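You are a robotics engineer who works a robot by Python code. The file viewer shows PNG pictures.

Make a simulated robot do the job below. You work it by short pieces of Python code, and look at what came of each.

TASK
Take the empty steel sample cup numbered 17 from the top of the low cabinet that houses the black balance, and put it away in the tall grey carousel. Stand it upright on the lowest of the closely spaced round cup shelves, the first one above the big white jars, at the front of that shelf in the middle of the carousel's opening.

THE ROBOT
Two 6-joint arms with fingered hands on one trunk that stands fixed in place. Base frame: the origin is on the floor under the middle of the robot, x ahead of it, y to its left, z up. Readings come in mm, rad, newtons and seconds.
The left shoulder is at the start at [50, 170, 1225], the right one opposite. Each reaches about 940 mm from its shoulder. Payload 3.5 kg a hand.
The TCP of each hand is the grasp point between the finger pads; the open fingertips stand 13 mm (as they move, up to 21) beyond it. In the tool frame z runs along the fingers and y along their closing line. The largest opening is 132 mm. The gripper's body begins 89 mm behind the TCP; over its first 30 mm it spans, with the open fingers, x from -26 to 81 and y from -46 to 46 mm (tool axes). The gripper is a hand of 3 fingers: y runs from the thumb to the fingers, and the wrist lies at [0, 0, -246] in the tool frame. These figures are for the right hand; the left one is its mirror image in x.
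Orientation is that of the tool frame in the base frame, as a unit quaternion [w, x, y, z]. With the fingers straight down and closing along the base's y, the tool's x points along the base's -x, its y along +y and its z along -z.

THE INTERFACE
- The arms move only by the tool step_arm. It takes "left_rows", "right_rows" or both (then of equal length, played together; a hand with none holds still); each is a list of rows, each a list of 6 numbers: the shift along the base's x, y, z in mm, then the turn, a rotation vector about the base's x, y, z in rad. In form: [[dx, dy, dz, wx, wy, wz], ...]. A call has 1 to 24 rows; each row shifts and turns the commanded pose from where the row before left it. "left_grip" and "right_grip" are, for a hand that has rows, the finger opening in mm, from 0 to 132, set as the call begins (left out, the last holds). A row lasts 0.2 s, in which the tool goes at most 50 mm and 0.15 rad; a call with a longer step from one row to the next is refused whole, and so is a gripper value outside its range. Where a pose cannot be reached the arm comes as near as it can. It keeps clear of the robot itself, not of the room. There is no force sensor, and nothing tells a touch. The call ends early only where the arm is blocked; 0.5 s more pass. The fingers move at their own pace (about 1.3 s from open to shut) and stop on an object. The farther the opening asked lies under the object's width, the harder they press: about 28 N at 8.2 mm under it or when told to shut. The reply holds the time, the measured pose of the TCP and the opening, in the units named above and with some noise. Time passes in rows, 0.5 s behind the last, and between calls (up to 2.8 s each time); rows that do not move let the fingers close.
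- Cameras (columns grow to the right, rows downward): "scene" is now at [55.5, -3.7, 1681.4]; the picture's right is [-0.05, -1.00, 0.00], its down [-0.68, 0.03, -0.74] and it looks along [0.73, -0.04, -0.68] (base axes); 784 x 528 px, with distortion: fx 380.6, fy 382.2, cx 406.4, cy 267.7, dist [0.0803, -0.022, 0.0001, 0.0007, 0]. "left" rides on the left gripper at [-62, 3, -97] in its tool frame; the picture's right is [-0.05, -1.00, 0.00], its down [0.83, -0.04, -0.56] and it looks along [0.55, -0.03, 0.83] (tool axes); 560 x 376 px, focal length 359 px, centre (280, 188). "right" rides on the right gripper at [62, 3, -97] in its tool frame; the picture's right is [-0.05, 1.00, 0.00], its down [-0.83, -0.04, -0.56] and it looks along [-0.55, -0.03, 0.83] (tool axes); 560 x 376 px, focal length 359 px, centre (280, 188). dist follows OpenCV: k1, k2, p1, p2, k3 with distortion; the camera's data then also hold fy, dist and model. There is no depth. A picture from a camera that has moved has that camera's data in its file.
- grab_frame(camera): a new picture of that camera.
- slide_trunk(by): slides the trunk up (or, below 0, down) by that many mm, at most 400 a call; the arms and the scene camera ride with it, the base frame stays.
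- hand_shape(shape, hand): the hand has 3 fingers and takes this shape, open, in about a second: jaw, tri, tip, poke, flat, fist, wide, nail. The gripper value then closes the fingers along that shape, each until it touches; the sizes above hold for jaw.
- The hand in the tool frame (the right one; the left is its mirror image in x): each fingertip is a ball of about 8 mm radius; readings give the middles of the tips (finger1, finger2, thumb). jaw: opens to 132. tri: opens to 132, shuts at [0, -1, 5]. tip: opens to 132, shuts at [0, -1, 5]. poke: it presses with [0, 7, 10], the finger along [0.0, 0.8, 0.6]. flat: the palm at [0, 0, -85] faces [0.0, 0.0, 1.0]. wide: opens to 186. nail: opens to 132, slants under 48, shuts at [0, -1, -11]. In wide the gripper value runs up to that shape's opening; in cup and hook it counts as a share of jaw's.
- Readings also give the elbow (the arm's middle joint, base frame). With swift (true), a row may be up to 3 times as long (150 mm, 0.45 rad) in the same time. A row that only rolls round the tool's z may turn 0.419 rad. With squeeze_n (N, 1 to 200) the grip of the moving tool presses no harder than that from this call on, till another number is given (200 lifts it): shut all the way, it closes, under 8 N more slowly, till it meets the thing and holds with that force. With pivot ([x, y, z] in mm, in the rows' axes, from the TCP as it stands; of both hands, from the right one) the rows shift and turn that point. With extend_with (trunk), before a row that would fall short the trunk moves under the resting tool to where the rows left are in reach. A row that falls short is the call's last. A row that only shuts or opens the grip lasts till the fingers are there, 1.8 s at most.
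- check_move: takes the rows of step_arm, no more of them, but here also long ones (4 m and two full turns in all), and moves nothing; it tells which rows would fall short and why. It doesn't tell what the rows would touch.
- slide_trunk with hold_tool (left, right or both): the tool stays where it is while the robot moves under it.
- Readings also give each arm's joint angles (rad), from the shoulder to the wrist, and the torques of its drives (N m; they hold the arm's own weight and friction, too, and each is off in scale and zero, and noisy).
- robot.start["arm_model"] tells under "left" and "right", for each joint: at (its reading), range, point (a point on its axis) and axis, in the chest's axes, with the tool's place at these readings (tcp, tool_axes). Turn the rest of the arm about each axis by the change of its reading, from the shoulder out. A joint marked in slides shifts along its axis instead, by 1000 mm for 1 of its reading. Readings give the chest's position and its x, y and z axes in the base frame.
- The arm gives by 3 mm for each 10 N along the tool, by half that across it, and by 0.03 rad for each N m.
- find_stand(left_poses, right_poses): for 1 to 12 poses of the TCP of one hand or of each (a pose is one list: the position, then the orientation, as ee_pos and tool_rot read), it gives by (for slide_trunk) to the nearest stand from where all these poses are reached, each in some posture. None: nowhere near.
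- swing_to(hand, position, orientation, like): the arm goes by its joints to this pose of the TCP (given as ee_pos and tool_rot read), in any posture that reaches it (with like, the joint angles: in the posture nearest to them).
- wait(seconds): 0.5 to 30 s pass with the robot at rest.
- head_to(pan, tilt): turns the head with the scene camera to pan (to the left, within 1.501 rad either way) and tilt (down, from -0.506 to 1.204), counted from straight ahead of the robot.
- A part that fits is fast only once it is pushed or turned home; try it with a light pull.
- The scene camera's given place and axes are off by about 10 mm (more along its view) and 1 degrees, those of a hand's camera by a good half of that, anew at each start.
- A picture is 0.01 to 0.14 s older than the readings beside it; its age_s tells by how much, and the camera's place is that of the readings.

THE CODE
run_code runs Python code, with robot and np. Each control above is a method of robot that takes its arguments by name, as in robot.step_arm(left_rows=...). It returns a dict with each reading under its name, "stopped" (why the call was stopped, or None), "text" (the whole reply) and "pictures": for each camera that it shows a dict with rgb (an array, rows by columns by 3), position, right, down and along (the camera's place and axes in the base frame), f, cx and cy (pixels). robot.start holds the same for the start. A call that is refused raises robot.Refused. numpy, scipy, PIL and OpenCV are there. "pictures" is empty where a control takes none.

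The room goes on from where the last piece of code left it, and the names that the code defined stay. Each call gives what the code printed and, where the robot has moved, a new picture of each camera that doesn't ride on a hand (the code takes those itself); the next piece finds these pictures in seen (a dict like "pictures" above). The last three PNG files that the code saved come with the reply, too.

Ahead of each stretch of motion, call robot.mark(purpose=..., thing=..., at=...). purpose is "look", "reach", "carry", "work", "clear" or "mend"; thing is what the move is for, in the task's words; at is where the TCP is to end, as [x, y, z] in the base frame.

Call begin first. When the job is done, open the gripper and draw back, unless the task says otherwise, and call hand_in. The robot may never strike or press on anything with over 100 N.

Request:
begin()

```text
The code runs in /workdir/runs/start0.
time: 0.0
left_ee_pos: [416.8, 568.2, 1216.7]
left_tool_rot: [0.0, 0.0, 1.0, 0.0]
left_width: 132.1
left_shape: jaw
left_fingertips: [[-12.2, 73.0, 4.9], [12.9, 73.5, 4.6], [0.1, -75.1, 4.1]]
left_joint angles: [0.829, 1.986, 0.0, 0.169, 0.0, -1.986, 0.742]
left_joint torques: [0.0, 14.3, -0.4, 14.24, 0.04, -0.09, -0.07]
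left_elbow: [351.0, 499.1, 1423.5]
right_ee_pos: [562.4, -170.7, 1219.2]
right_tool_rot: [-0.001, 0.0, 1.0, 0.0]
right_width: 131.9
right_shape: jaw
right_fingertips: [[12.8, 73.9, 4.6], [-12.3, 74.5, 4.8], [0.1, -75.3, 4.2]]
right_joint angles: [0.0, 2.011, 0.0, 0.145, 0.0, -2.011, -1.571]
right_joint torques: [0.77, 11.48, 0.57, 10.93, 0.04, -0.03, -0.02]
right_elbow: [470.9, -168.6, 1420.2]
trunk travel left (down, up): [-710.0, 0.0]
chest position: [1.1, -0.1, 1225.1]
chest axes: [[1.0, 0.0, -0.0008], [0.0, 1.0, -0.0005], [0.0008, 0.0005, 1.0]]
head pan, tilt: [-0.049, 0.744]
at 0 s; pictures: scene
```

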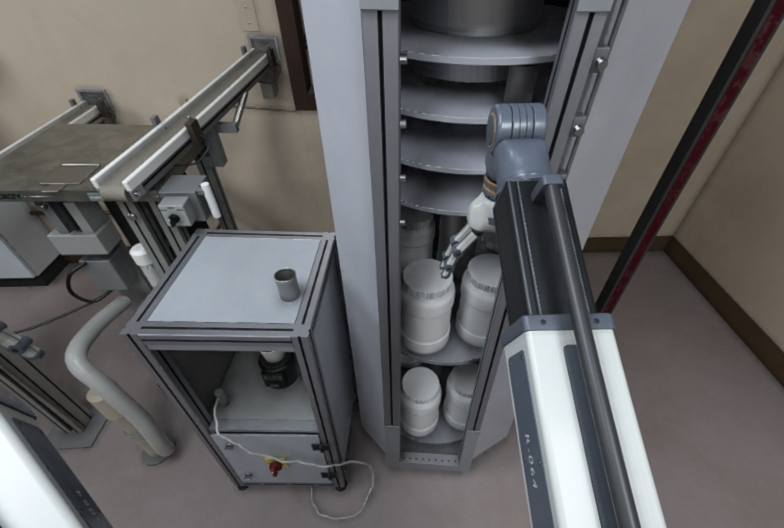

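```python
import numpy as np, cv2
from PIL import Image
print(robot.start.keys())
print(robot.start['text'])
print(robot.start['arm_model'])
p=robot.start['pictures']['scene']
print({k:v for k,v in p.items() if k!='rgb'})
def save(p,name,s=2,box=None):
    im=p['rgb']
    if box is not None:
        im=im[box[1]:box[3],box[0]:box[2]]
    im=cv2.resize(im,None,fx=s,fy=s,interpolation=cv2.INTER_CUBIC)
    Image.fromarray(im).save(name)
S0=p
save(p,'s0.png',2)
L0=robot.grab_frame(camera='left')['pictures']['left']
R0=robot.grab_frame(camera='right')['pictures']['right']
save(L0,'l0.png',2);save(R0,'r0.png',2)
print({k:v for k,v in L0.items() if k!='rgb'})
print({k:v for k,v in R0.items() if k!='rgb'})
```

```text
dict_keys(['stopped', 'text', 'time', 'left_ee_pos', 'left_tool_rot', 'left_width', 'left_shape', 'left_fingertips', 'left_joint angles', 'left_joint torques', 'left_elbow', 'right_ee_pos', 'right_tool_rot', 'right_width', 'right_shape', 'right_fingertips', 'right_joint angles', 'right_joint torques', 'right_elbow', 'trunk travel left (down, up)', 'chest position', 'chest axes', 'head pan, tilt', 'pictures', 'arm_model'])
time: 0.0
left_ee_pos: [416.8, 568.2, 1216.7]
left_tool_rot: [0.0, 0.0, 1.0, 0.0]
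left_width: 132.1
left_shape: jaw
left_fingertips: [[-12.2, 73.0, 4.9], [12.9, 73.5, 4.6], [0.1, -75.1, 4.1]]
left_joint angles: [0.829, 1.986, 0.0, 0.169, 0.0, -1.986, 0.742]
left_joint torques: [0.0, 14.3, -0.4, 14.24, 0.04, -0.09, -0.07]
left_elbow: [351.0, 499.1, 1423.5]
right_ee_pos: [562.4, -170.7, 1219.2]
right_tool_rot: [-0.001, 0.0, 1.0, 0.0]
right_width: 131.9
right_shape: jaw
right_fingertips: [[12.8, 73.9, 4.6], [-12.3, 74.5, 4.8], [0.1, -75.3, 4.2]]
right_joint angles: [0.0, 2.011, 0.0, 0.145, 0.0, -2.011, -1.571]
right_joint torques: [0.77, 11.48, 0.57, 10.93, 0.04, -0.03, -0.02]
right_elbow: [470.9, -168.6, 1420.2]
trunk travel left (down, up): [-710.0, 0.0]
chest position: [1.1, -0.1, 1225.1]
chest axes: [[1.0, 0.0, -0.0008], [0.0, 1.0, -0.0005], [0.0008, 0.0005, 1.0]]
head pan, tilt: [-0.049, 0.744]
{'left': {'at': [0.82938, 1.98706, 0.0, 0.16947, 0.00035, -1.98636, 0.74159], 'range': [[-1.8675, 1.8675], [0.66323, 2.40855], [0.0, 0.0], [0.0, 0.27925], [-2.86234, 2.86234], [-2.00713, 2.00713], [-3.00197, 3.00197]], 'point': [[49.1, 169.4, -129.1], [49.0, 169.4, 0.9], [234.2, 371.7, 122.4], [351.2, 499.5, 199.2], [351.2, 499.5, 199.2], [413.0, 567.0, 239.7], [413.1, 567.0, 174.7]], 'axis': [[-0.0008, -0.0005, 1.0], [0.7376, -0.6753, 0.0002], [0.0, 0.0, 0.0], [0.6173, 0.6744, 0.4051], [-0.6173, -0.6744, -0.4051], [0.7375, -0.6754, 0.0006], [-0.0015, -0.0007, 1.0]], 'slides': [False, False, False, True, False, False, False], 'tcp': [413.3, 567.1, -6.6], 'tool_axes': [[-1.0, -0.0001, -0.0015], [-0.0001, 1.0, 0.0007], [0.0015, 0.0007, -1.0]]}, 'right': {'at': [0.0, 2.01132, 0.0, 0.14556, 0.0, -2.00992, -1.5708], 'range': [[-1.8675, 1.8675], [0.66323, 2.40855], [0.0, 0.0], [0.0, 0.27925], [-2.86234, 2.86234], [-2.00713, 2.00713], [-3.00197, 3.00197]], 'point':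 [[49.1, -170.6, -129.3], [49.0, -170.6, 0.7], [320.3, -170.7, 128.8], [469.9, -170.7, 199.5], [469.9, -170.7, 199.5], [560.4, -170.7, 242.2], [560.5, -170.7, 177.2]], 'axis': [[0.0008, 0.0005, -1.0], [0.0, -1.0, -0.0005], [0.0, 0.0, 0.0], [0.9042, -0.0002, 0.4271], [0.9042, -0.0002, 0.4271], [0.0, -1.0, -0.0005], [0.002, 0.0005, -1.0]], 'slides': [False, False, False, True, False, False, False], 'tcp': [560.9, -170.6, -4.1], 'tool_axes': [[-1.0, 0.0001, -0.002], [0.0001, 1.0, 0.0005], [0.002, 0.0005, -1.0]]}}
{'position': array([  55.5,   -3.7, 1681.4]), 'right': array([-4.850e-02, -9.988e-01,  5.000e-04]), 'down': array([-0.6768,  0.0325, -0.7354]), 'along': array([ 0.7345, -0.036 , -0.6776]), 'f': 380.6, 'cx': 406.4, 'cy': 267.7, 'fy': 382.2, 'dist': array([ 0.0803, -0.022 ,  0.0001,  0.0007,  0.    ]), 'model': 'radial', 'age_s': 0.103}
{'position': array([ 478. ,  572.9, 1314.1]), 'right': array([ 5.330e-02, -9.985e-01, -2.000e-04]), 'down': array([-0.8302, -0.0444,  0.5558]), 'along': array([-0.555 , -0.0294, -0.8314]), 'f': 359.4, 'cx': 280.0, 'cy': 188.0, 'age_s': 0.088}
{'position': array([ 500.7, -167. , 1315.2]), 'right': array([ 0.053 ,  0.9985, -0.001 ]), 'down': array([ 0.8299, -0.0436,  0.5561]), 'along': array([ 0.5553, -0.0303, -0.8311]), 'f': 359.4, 'cx': 280.0, 'cy': 188.0, 'age_s': 0.089}
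at 0 s; pictures: s0.png, l0.png, r0.png
```

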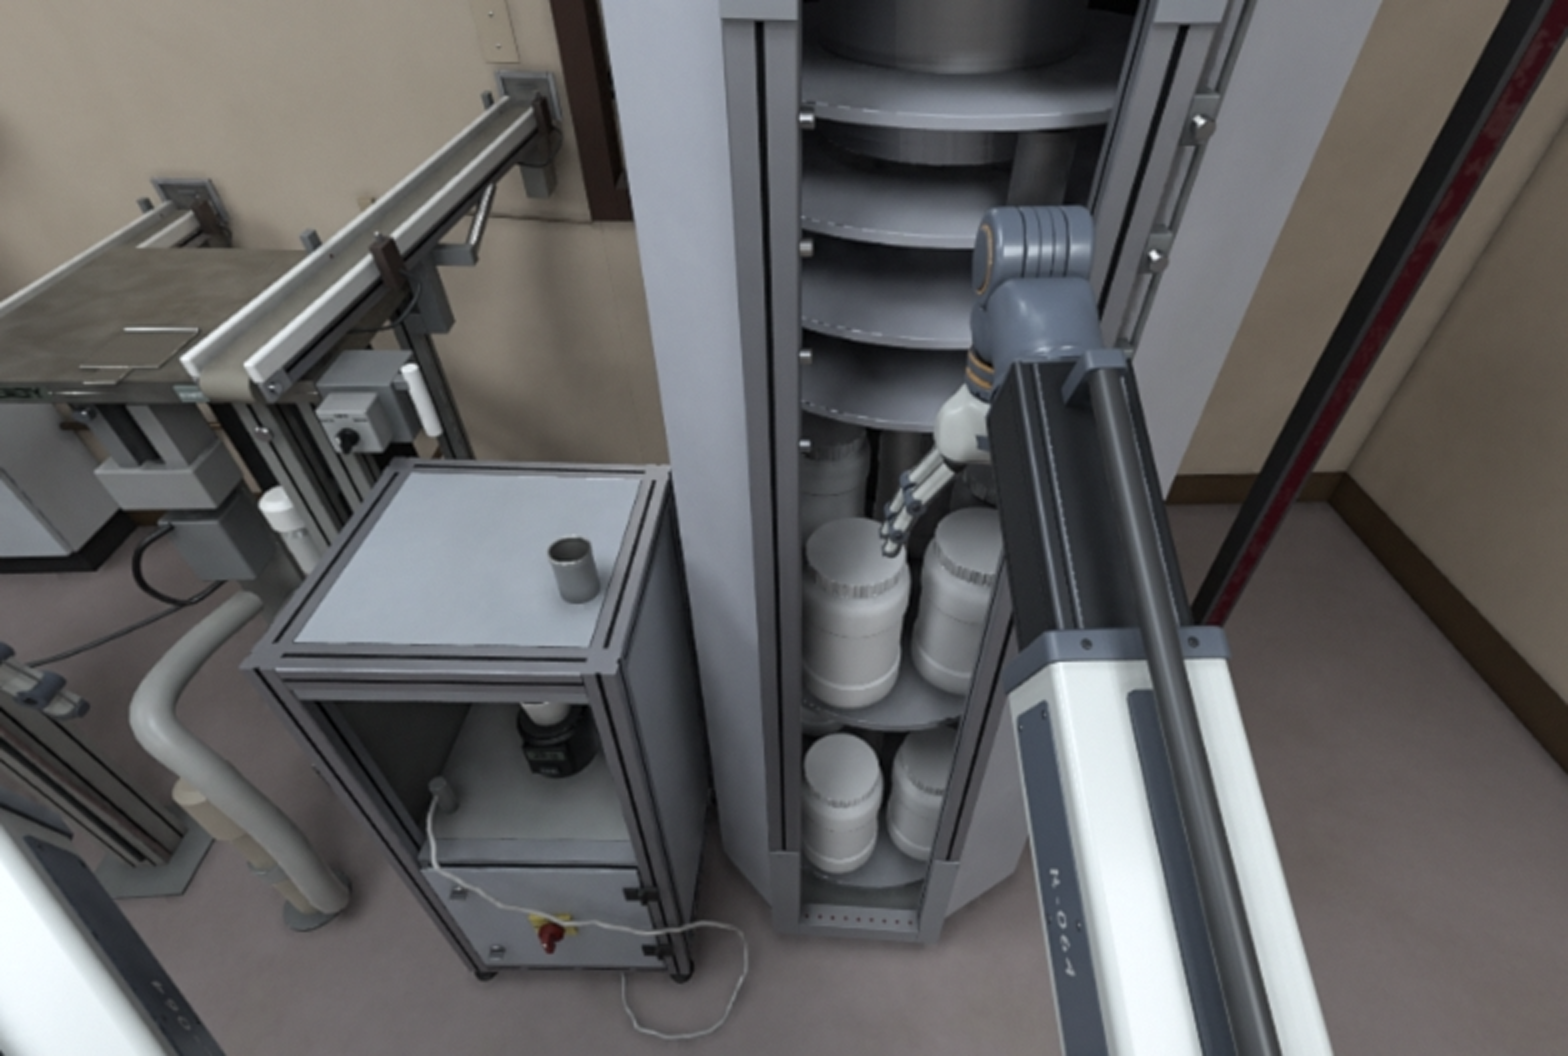

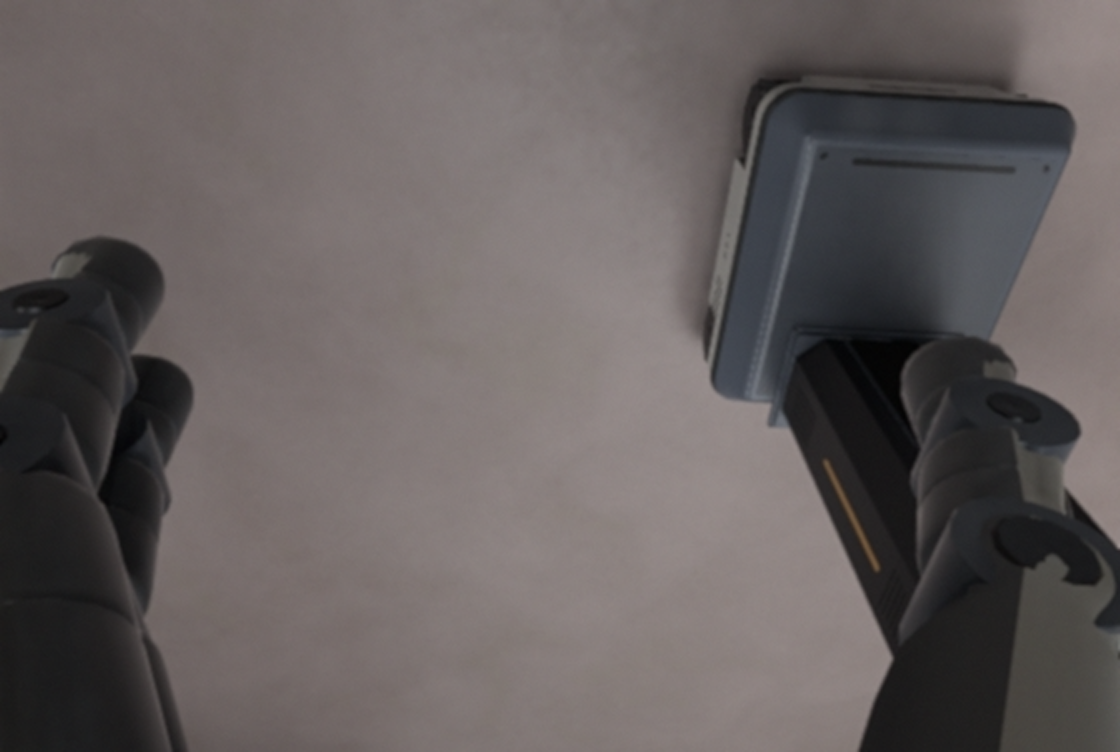

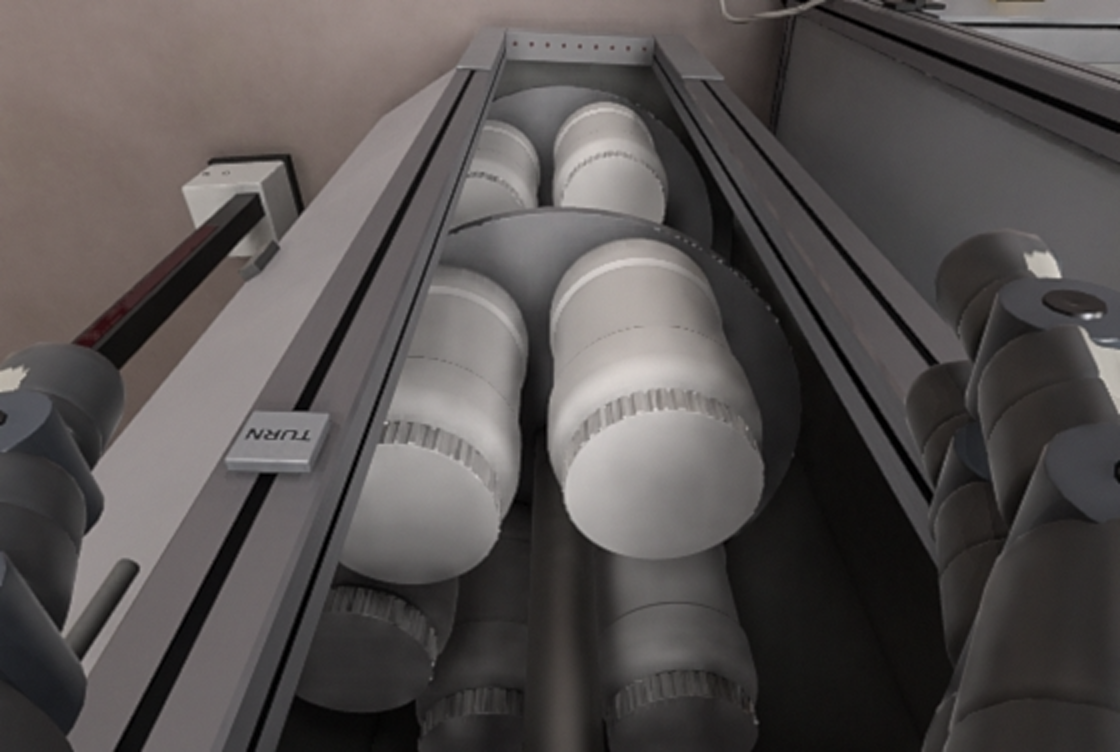

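```python
def ray(p,u,v):
    if 'dist' in p:
        K=np.array([[p['f'],0,p['cx']],[0,p['fy'],p['cy']],[0,0,1]])
        x,y=cv2.undistortPointsIter(np.array([[[u,v]]],float),K,np.array(p['dist'],float),None,None,(3,100,1e-9))[0,0]
    else:
        x=(u-p['cx'])/p['f'];y=(v-p['cy'])/p['f']
    d=x*np.array(p['right'])+y*np.array(p['down'])+np.array(p['along'])
    return np.array(p['position'],float),d/np.linalg.norm(d)
def onz(p,u,v,z):
    o,d=ray(p,u,v);return o+d*(z-o[2])/d[2]
def onx(p,u,v,x):
    o,d=ray(p,u,v);return o+d*(x-o[0])/d[0]
def proj(p,P):
    P=np.atleast_2d(np.array(P,float))-np.array(p['position'])
    x=P@np.array(p['right']);y=P@np.array(p['down']);z=P@np.array(p['along'])
    x=x/z;y=y/z
    if 'dist' in p:
        k1,k2,p1,p2,k3=p['dist'];r2=x*x+y*y
        rad=1+k1*r2+k2*r2**2+k3*r2**3
        xd=x*rad+2*p1*x*y+p2*(r2+2*x*x);yd=y*rad+p1*(r2+2*y*y)+2*p2*x*y
        return np.stack([p['cx']+p['f']*xd,p['cy']+p['fy']*yd],1)
    return np.stack([p['cx']+p['f']*x,p['cy']+p['f']*y],1)
def tri(obs):
    A=np.zeros((3,3));b=np.zeros(3);rs=[]
    for p,u,v in obs:
        o,d=ray(p,u,v);M=np.eye(3)-np.outer(d,d);A+=M;b+=M@o;rs.append((o,M))
    X=np.linalg.solve(A,b)
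    return X,[round(float(np.linalg.norm(M@(X-o))),1) for o,M in rs]
np.set_printoptions(precision=1,suppress=True)
def zoom(p,name,box,s=6,step=10,gamma=1.0,pts=None):
    x0,y0,x1,y1=box
    im=p['rgb'][y0:y1,x0:x1]
    if gamma!=1.0: im=(255*(im/255.)**gamma).astype(np.uint8)
    im=cv2.resize(im,None,fx=s,fy=s,interpolation=cv2.INTER_CUBIC).copy()
    for u in range((x0//step+1)*step,x1,step):
        X=int((u-x0+0.5)*s);cv2.line(im,(X,0),(X,8),(255,255,0),1)
        if u%(2*step)==0: cv2.putText(im,str(u),(X-14,22),0,0.45,(255,255,0),1)
    for v in range((y0//step+1)*step,y1,step):
        Y=int((v-y0+0.5)*s);cv2.line(im,(0,Y),(8,Y),(255,255,0),1)
        if v%(2*step)==0: cv2.putText(im,str(v),(10,Y+5),0,0.45,(255,255,0),1)
    if pts is not None:
        for q in pts:
            cv2.circle(im,(int((q[0]-x0+0.5)*s),int((q[1]-y0+0.5)*s)),2,(255,0,0),-1)
    Image.fromarray(im).save(name)
for n,(u,v) in dict(carL=(390,469),carR=(469,472),cabFL=(242,489),cabFR=(341,490)).items():
    print(n,onz(S0,u,v,0))
zoom(S0,'a.png',(220,210,360,350),7)
zoom(S0,'b.png',(350,0,620,270),4)
zoom(S0,'c.png',(330,320,520,500),6)
```

```text
carL [671.1  33.1   0. ]
carR [ 645.9 -287.9    0. ]
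cabFL [635.1 613.4   0. ]
cabFR [606.4 226.8   0. ]
at 0 s; pictures: a.png, b.png, c.png
```

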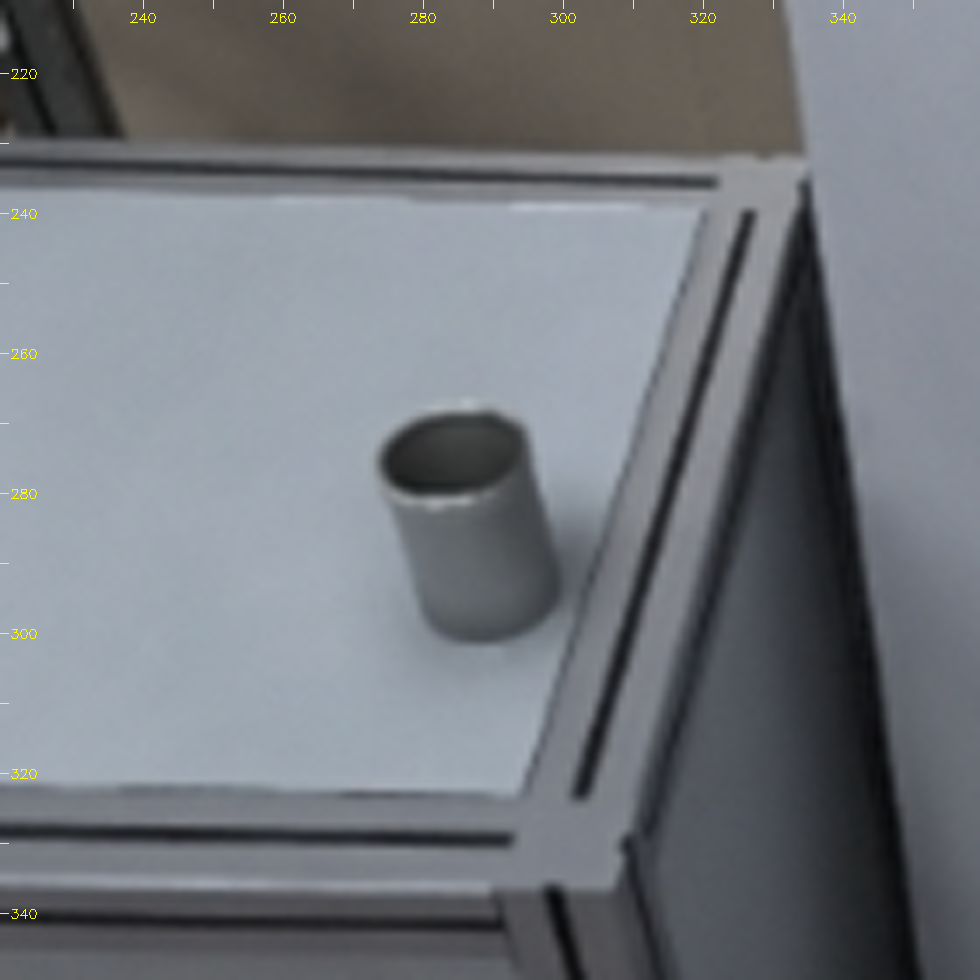

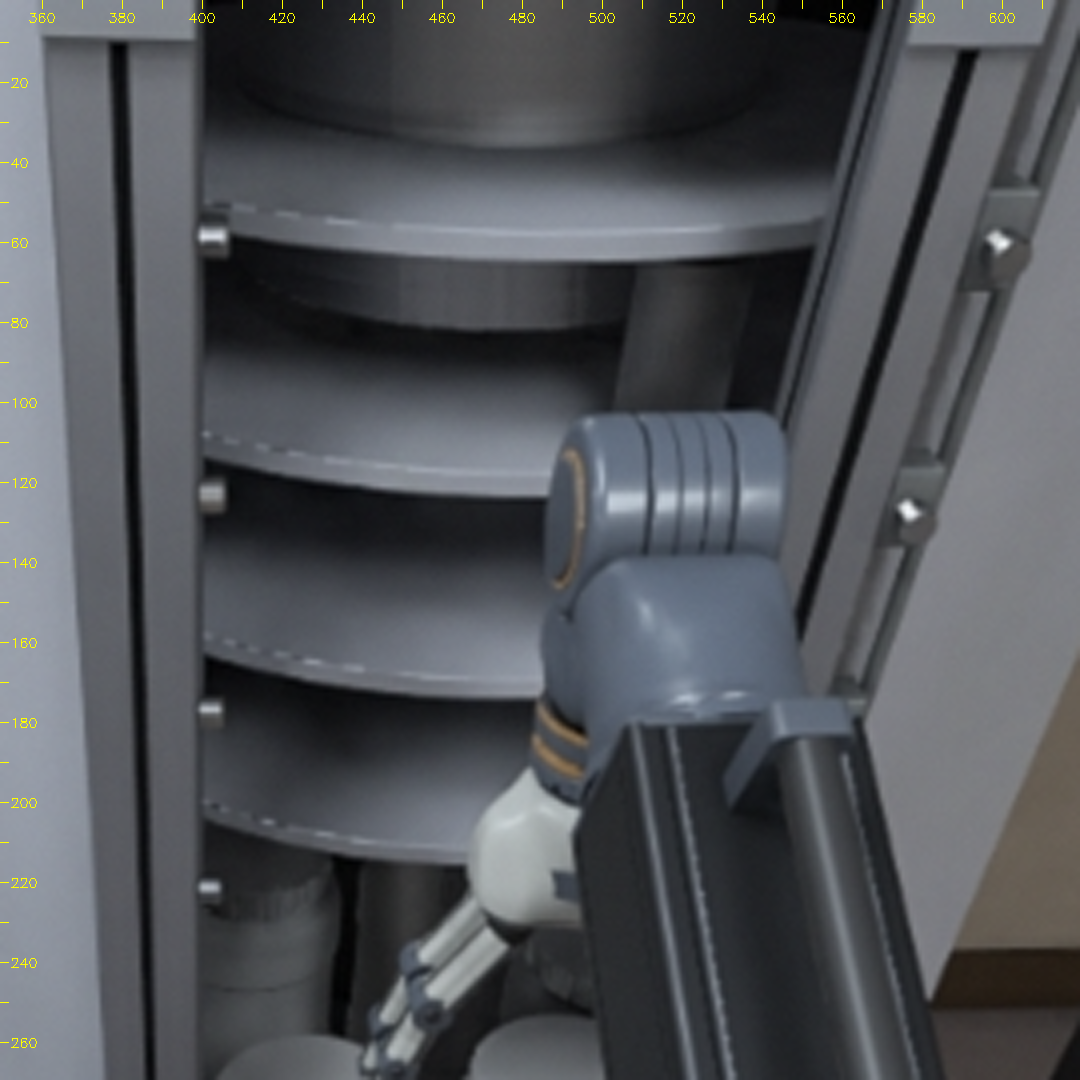

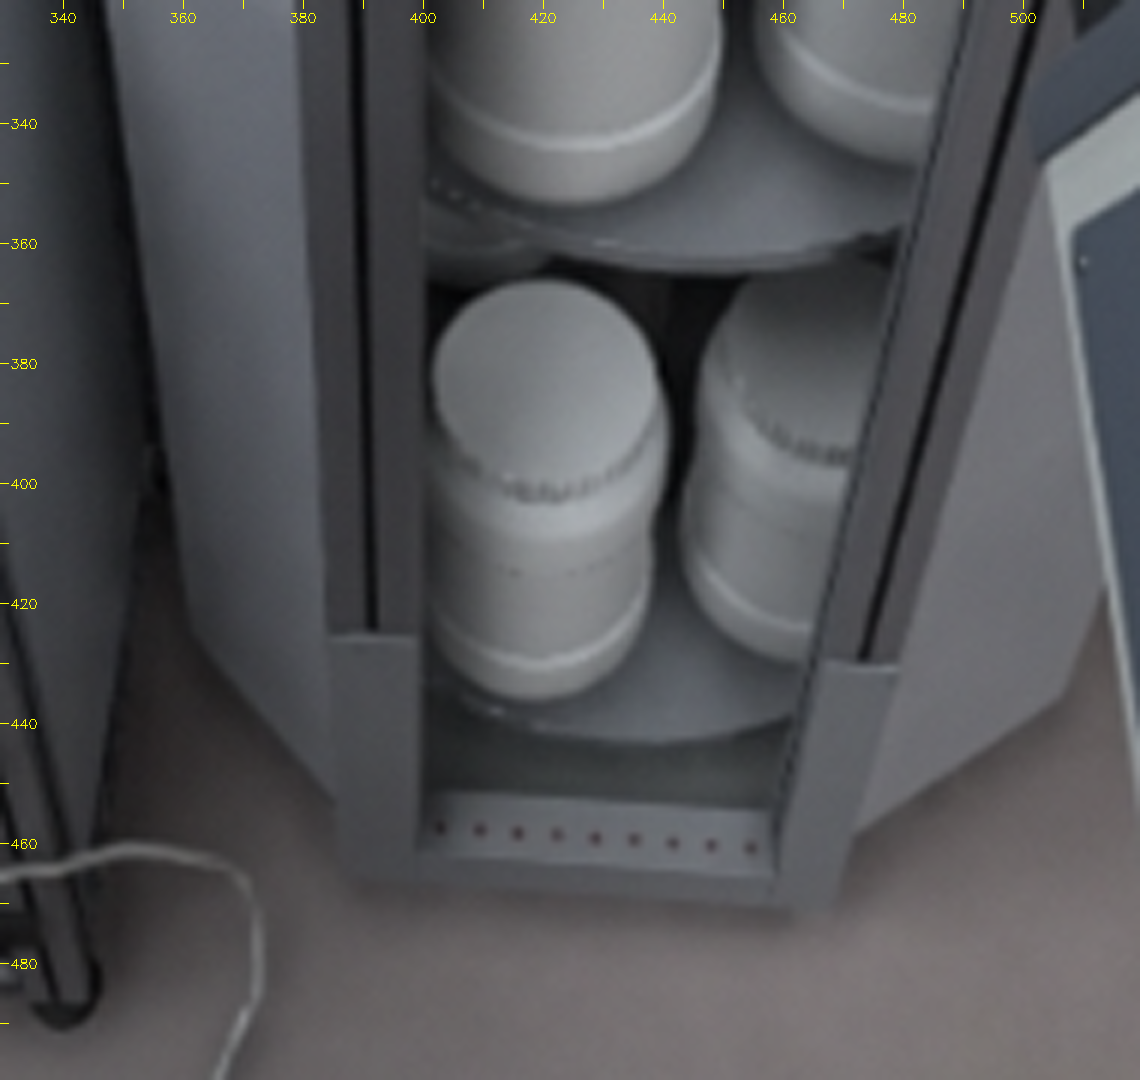

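```python
zoom(R0,'a.png',(200,0,400,130),6)
zoom(R0,'b.png',(90,150,400,376),4,gamma=0.7)
zoom(S0,'c.png',(110,210,370,500),4)
```

```text
at 0 s; pictures: a.png, b.png, c.png
```

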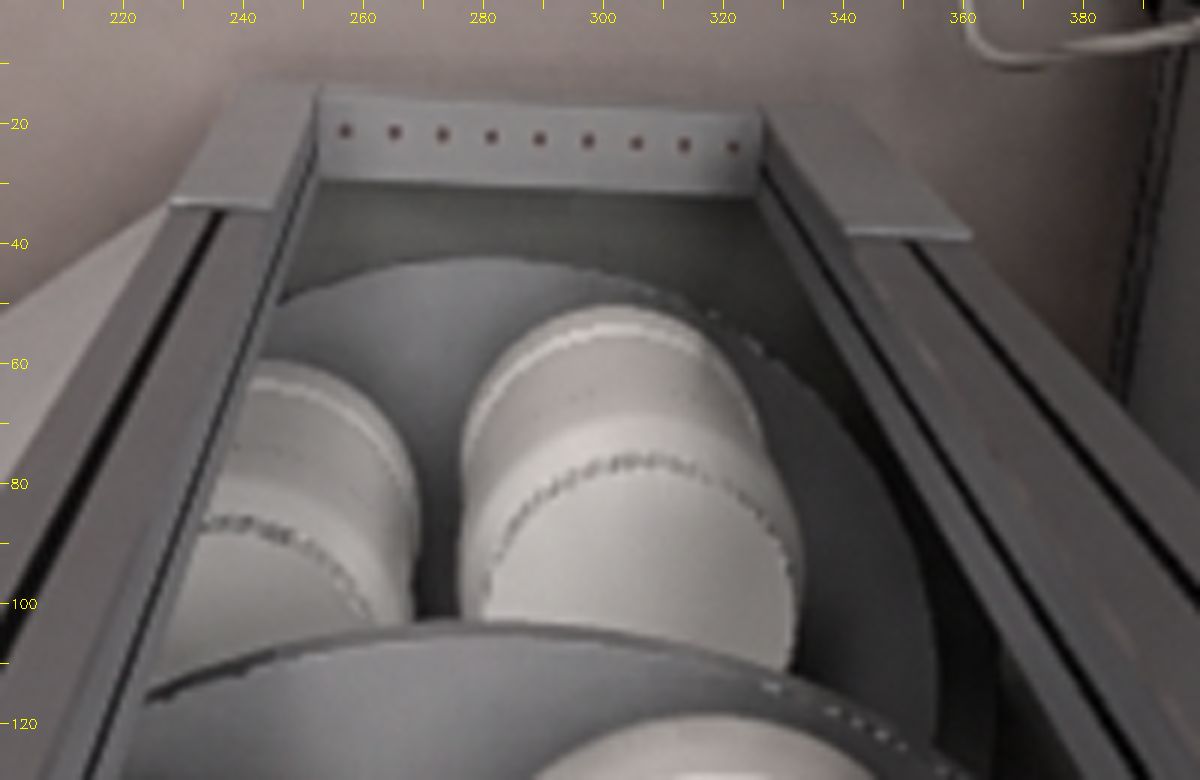

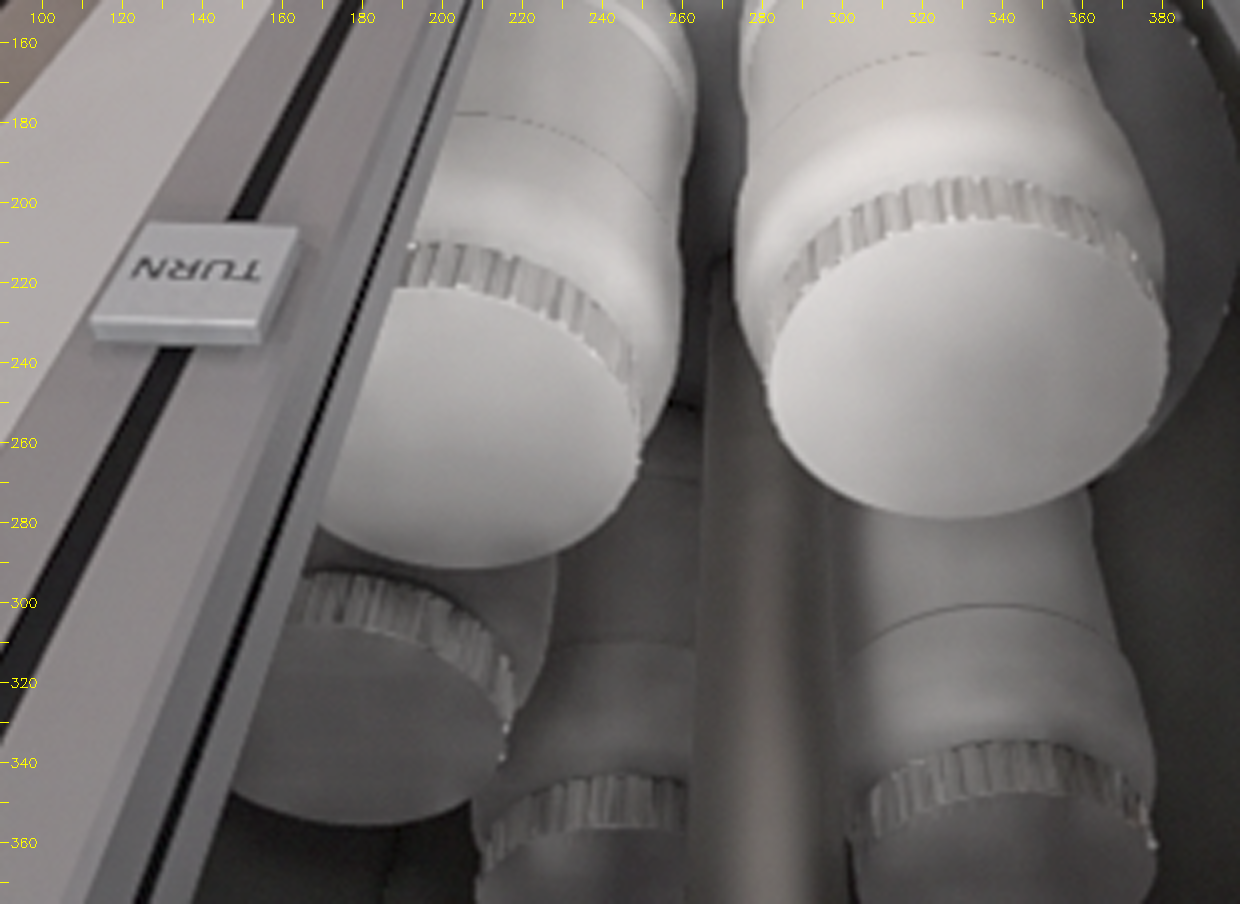

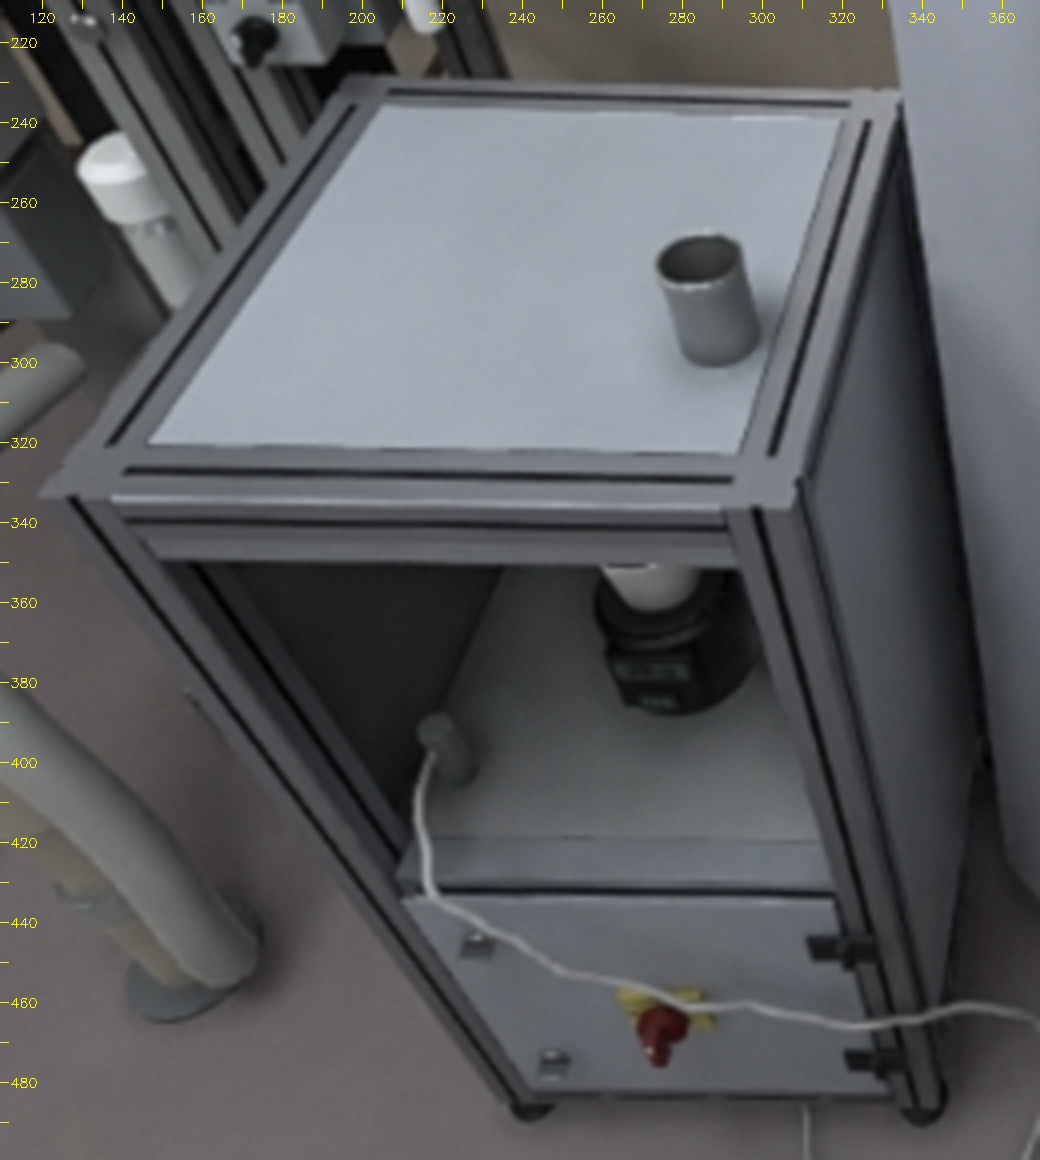

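```python
M=dict(dotL=((402.5,457.3),(321.7,23.8)),dotR=((454.5,460.5),(257,21)),plLo=((384.3,425.2),(361,39)),plLi=((398.7,425.5),(340.5,38)),plRi=((466,429.5),(244.5,34)),plRo=((479,431),(228,33)),lid=((428,277),(331,242)))
for k,(a,b) in M.items(): print(k,tri([(S0,*a),(R0,*b)]))
# cabinet height via vertical edge
for x in (580,590,600,610,620):
    print(x,onx(S0,308,336,x),onx(S0,342,486,x))
for x in (660,680,700,720):
    print(x,[onx(S0,u,v,x) for u,v in ((482,57),(474,117),(470,168),(465,211),(446,361),(436,442))])
for z in (880,900,920,940,960):
    print(z,[onz(S0,u,v,z) for u,v in ((308,336),(119,333),(335,232),(198,229),(289,294.5))])
```

```text
dotL (array([735.9, -26.5, -66.8]), [6.8, 6.8])
dotR (array([ 714.2, -252.8,  -67.3]), [8.4, 8.4])
plLo (array([721.7,  44.5, 269.7]), [2.2, 2.2])
plLi (array([716.5, -10.7, 271.2]), [3.6, 3.6])
plRi (array([ 694.5, -266.7,  262.8]), [9.1, 9.1])
plRo (array([ 689.4, -313.3,  259.5]), [7.6, 7.6])
lid (array([ 893.2, -108.5,  877.3]), [7.8, 7.8])
580 [ 580.   185.6 1005.2] [580.  207.8 119.4]
590 [590.  189.2 992.3] [590.  211.9  89.7]
600 [600.  192.8 979.4] [600.  215.9  59.9]
610 [610.  196.4 966.5] [610.  219.9  30.1]
620 [620.  200.  953.6] [620.  224.    0.3]
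660 [array([ 660. , -140.8, 1525.1]), array([ 660. , -140.3, 1442.1]), array([ 660. , -144.5, 1354.8]), array([ 660. , -145.5, 1265.7]), array([ 660. , -144.2,  765.8]), array([ 660. , -142.1,  254.8])]
680 [array([ 680. , -145.3, 1520. ]), array([ 680. , -144.8, 1434.2]), array([ 680. , -149.1, 1344. ]), array([ 680. , -150.2, 1251.9]), array([ 680. , -148.9,  735.5]), array([ 680. , -146.6,  207.6])]
700 [array([ 700. , -149.8, 1514.8]), array([ 700. , -149.3, 1426.3]), array([ 700. , -153.8, 1333.2]), array([ 700. , -154.9, 1238.1]), array([ 700. , -153.5,  705.3]), array([ 700. , -151.2,  160.4])]
720 [array([ 720. , -154.4, 1509.6]), array([ 720. , -153.8, 1418.4]), array([ 720. , -158.5, 1322.4]), array([ 720. , -159.5, 1224.4]), array([ 720. , -158.2,  675. ]), array([ 720. , -155.8,  113.2])]
880 [array([677.1, 220.6, 880. ]), array([715.8, 695.4, 880. ]), array([1116.5,  190.7,  880. ]), array([1152. ,  654.1,  880. ]), array([827.6, 295.5, 880. ])]
900 [array([661.6, 215. , 900. ]), array([699.3, 677.9, 900. ]), array([1090.1,  185.9,  900. ]), array([1124.6,  637.7,  900. ]), array([808.3, 288.1, 900. ])]
920 [array([646.1, 209.4, 920. ]), array([682.8, 660.5, 920. ]), array([1063.6,  181. ,  920. ]), array([1097.2,  621.3,  920. ]), array([789. , 280.6, 920. ])]
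940 [array([630.6, 203.8, 940. ]), array([666.3, 643. , 940. ]), array([1037.1,  176.1,  940. ]), array([1069.9,  604.9,  940. ]), array([769.8, 273.1, 940. ])]
960 [array([615.1, 198.2, 960. ]), array([649.9, 625.6, 960. ]), array([1010.6,  171.3,  960. ]), array([1042.5,  588.4,  960. ]), array([750.5, 265.7, 960. ])]
at 0 s; pictures: none, as the robot has not moved
```

```python
from scipy.spatial.transform import Rotation as Rot
def qR(q): return Rot.from_quat([q[1],q[2],q[3],q[0]]).as_matrix()
st=robot.start
def tips(r,h): return np.array(r[h+'_ee_pos'])+np.array(r[h+'_fingertips'])@qR(r[h+'_tool_rot']).T
pr=proj(S0,tips(st,'right'));pl=proj(S0,tips(st,'left'))
print(pr,pl)
zoom(S0,'a.png',(420,200,510,290),10,pts=pr)
zoom(S0,'b.png',(0,310,70,380),12,pts=pl)
prr=proj(R0,tips(st,'right'));print(prr)
zoom(R0,'c.png',(0,80,560,300),3,step=20,pts=prr,gamma=0.7)
```

```text
[[444.8 271. ]
 [442.8 261.7]
 [526.  263.3]] [[-66.  349.1]
 [-82.3 364.5]
 [ 42.5 350.6]]
[[520.9 127.1]
 [498.8 194.6]
 [ 53.6 184.5]]
at 0 s; pictures: a.png, b.png, c.png
```

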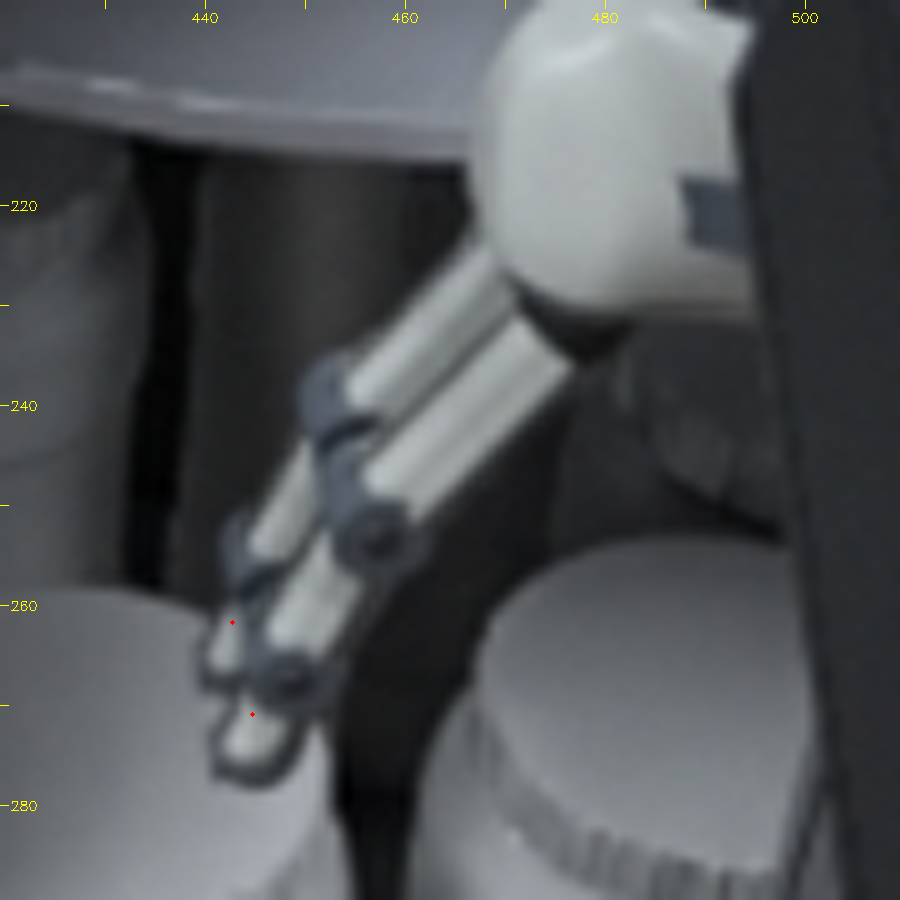

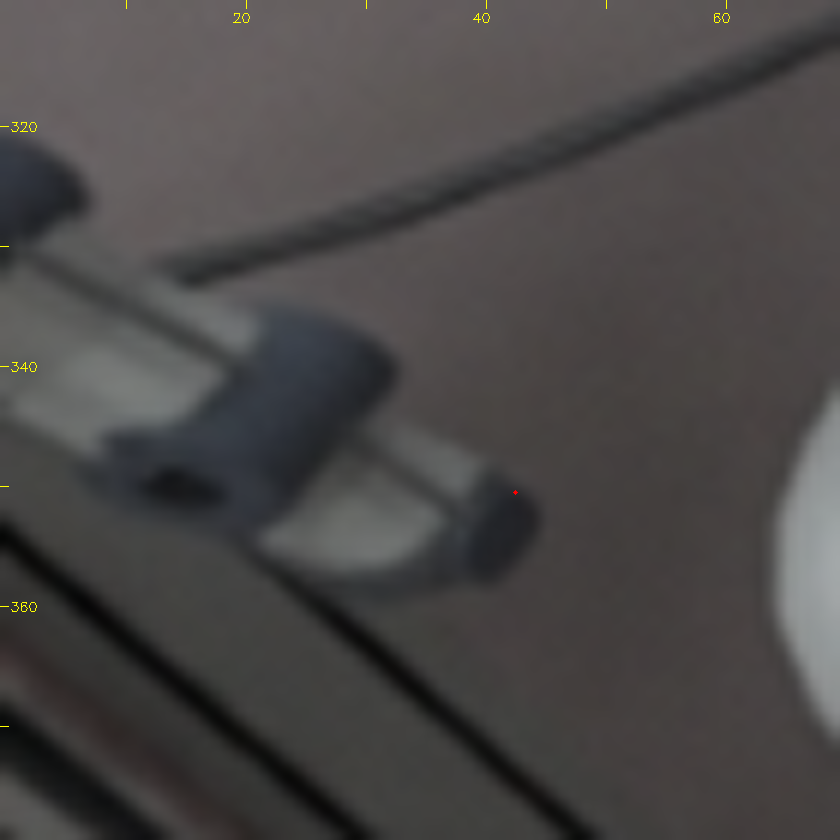

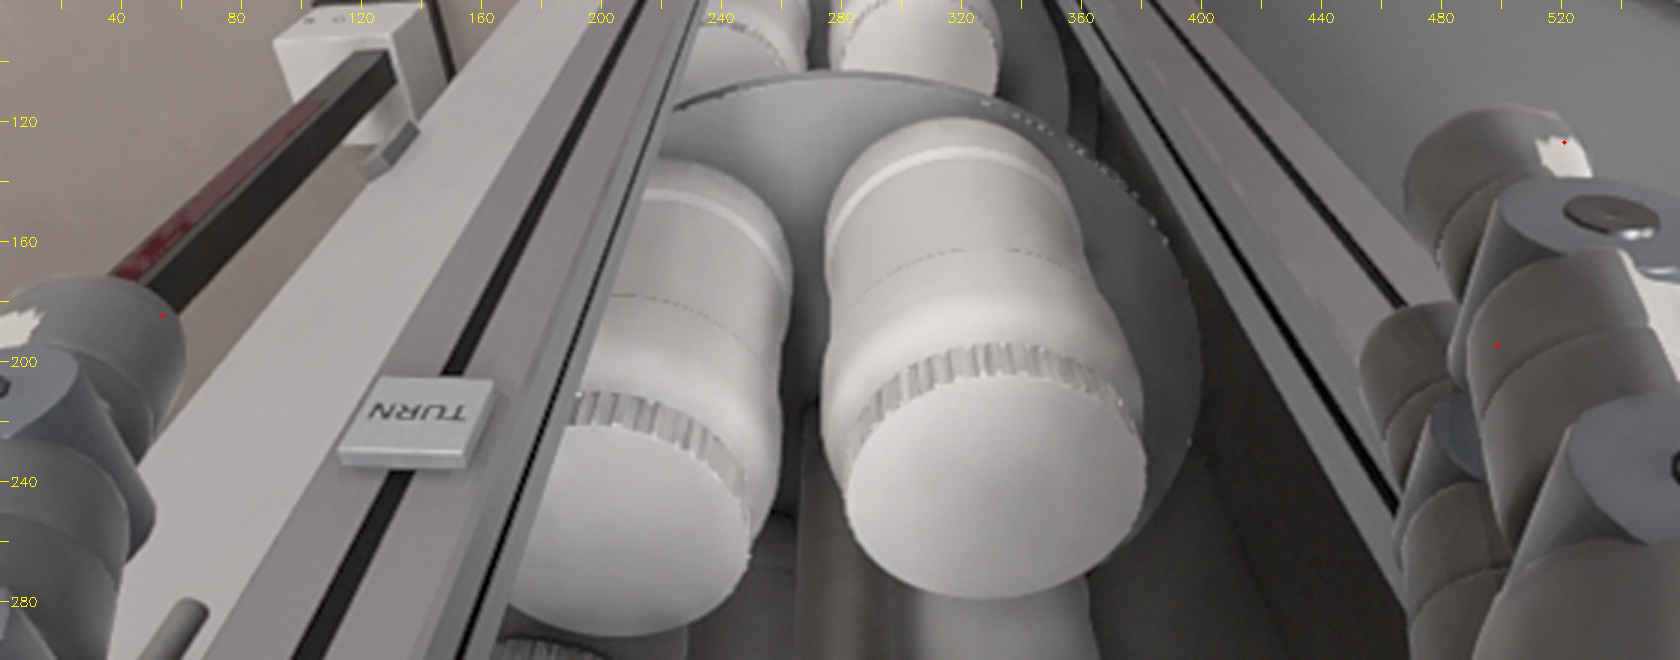

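```python
from scipy.ndimage import map_coordinates, gaussian_filter
from scipy.optimize import least_squares
def gray(p): return p['rgb'].astype(float).mean(2)
def trace(p,a,b,n=30,w=4,mode='dark',sig=0.6):
    g=gaussian_filter(gray(p),sig)
    a=np.array(a,float);b=np.array(b,float);t=(b-a)/np.linalg.norm(b-a);nn=np.array([-t[1],t[0]])
    out=[];s=np.arange(-w,w+.01,0.1)
    for f in np.linspace(0,1,n):
        c=a+(b-a)*f
        pr=np.mean([map_coordinates(g,[(c[1]+k*t[1]+s*nn[1]),(c[0]+k*t[0]+s*nn[0])],order=3,mode='nearest') for k in (-1,0,1)],0)
        if mode=='dark': i=np.argmin(pr)
        elif mode=='bright': i=np.argmax(pr)
        elif mode=='up': i=np.argmax(np.gradient(pr))
        elif mode=='down': i=np.argmin(np.gradient(pr))
        else: i=np.argmax(np.abs(np.gradient(pr)))
        if 2<i<len(s)-3: out.append(c+s[i]*nn)
    return np.array(out)
def plane(p,pts):
    D=np.array([ray(p,*q)[1] for q in pts])
    for it in range(3):
        n=np.linalg.svd(D)[2][2];r=D@n
        k=np.abs(r)<max(2.5*r.std(),1e-4)
        D=D[k]
    return n,(D@n).std()*p['f'],len(D)
VS=dict(gL=((379,14),(391.3,420),'dark'),gRtop=((590,16),(551,148),'dark'),gRbot=((501,326),(474,426),'dark'),cabFR=((300,340),(332,455),'dark'),cabFL=((129,336),(208,436),'dark'),
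 carL=((303,5),(334,228),'edge'),carR=((689,5),(585,243),'edge'))
vs={}
for k,(a,b,m) in VS.items():
    vs[k]=trace(S0,a,b,mode=m,w=3.5);n,e,c=plane(S0,vs[k]);print(k,np.round(n*1000),round(e,2),c)
VR=dict(gR=((234,37),(152,200),'dark'),gR2=((132,240),(62,372),'dark'),gL=((353,42),(466,180),'dark'),gRin=((245,45),(127,372),'dark'),gLin=((330,32),(462,247),'dark'))
vr={}
for k,(a,b,m) in VR.items():
    vr[k]=trace(R0,a,b,mode=m,w=4);n,e,c=plane(R0,vr[k]);print(k,np.round(n*1000),round(e,2),c)
zoom(S0,'a.png',(0,0,784,528),2,step=50,pts=np.vstack(list(vs.values())))
zoom(R0,'b.png',(0,0,560,376),2,step=50,pts=np.vstack(list(vr.values())))
```

```text
gL [  -8. 1000.   12.] 0.07 29
gRtop [417. 909.   8.] 0.05 30
gRbot [416. 909.   8.] 0.03 30
cabFR [ 356. -934.  -14.] 0.03 29
cabFL [-710.  704.   14.] 0.02 27
carL [-171.  985.   12.] 0.1 30
carR [554. 833.   5.] 0.04 29
gR [573. 819.   3.] 0.2 28
gR2 [576. 817.   5.] 0.03 29
gL [ 660. -751.    9.] 0.1 30
gRin [448. 894.  -1.] 0.03 30
gLin [-555.  832.   -7.] 0.06 28
at 0 s; pictures: a.png, b.png
```

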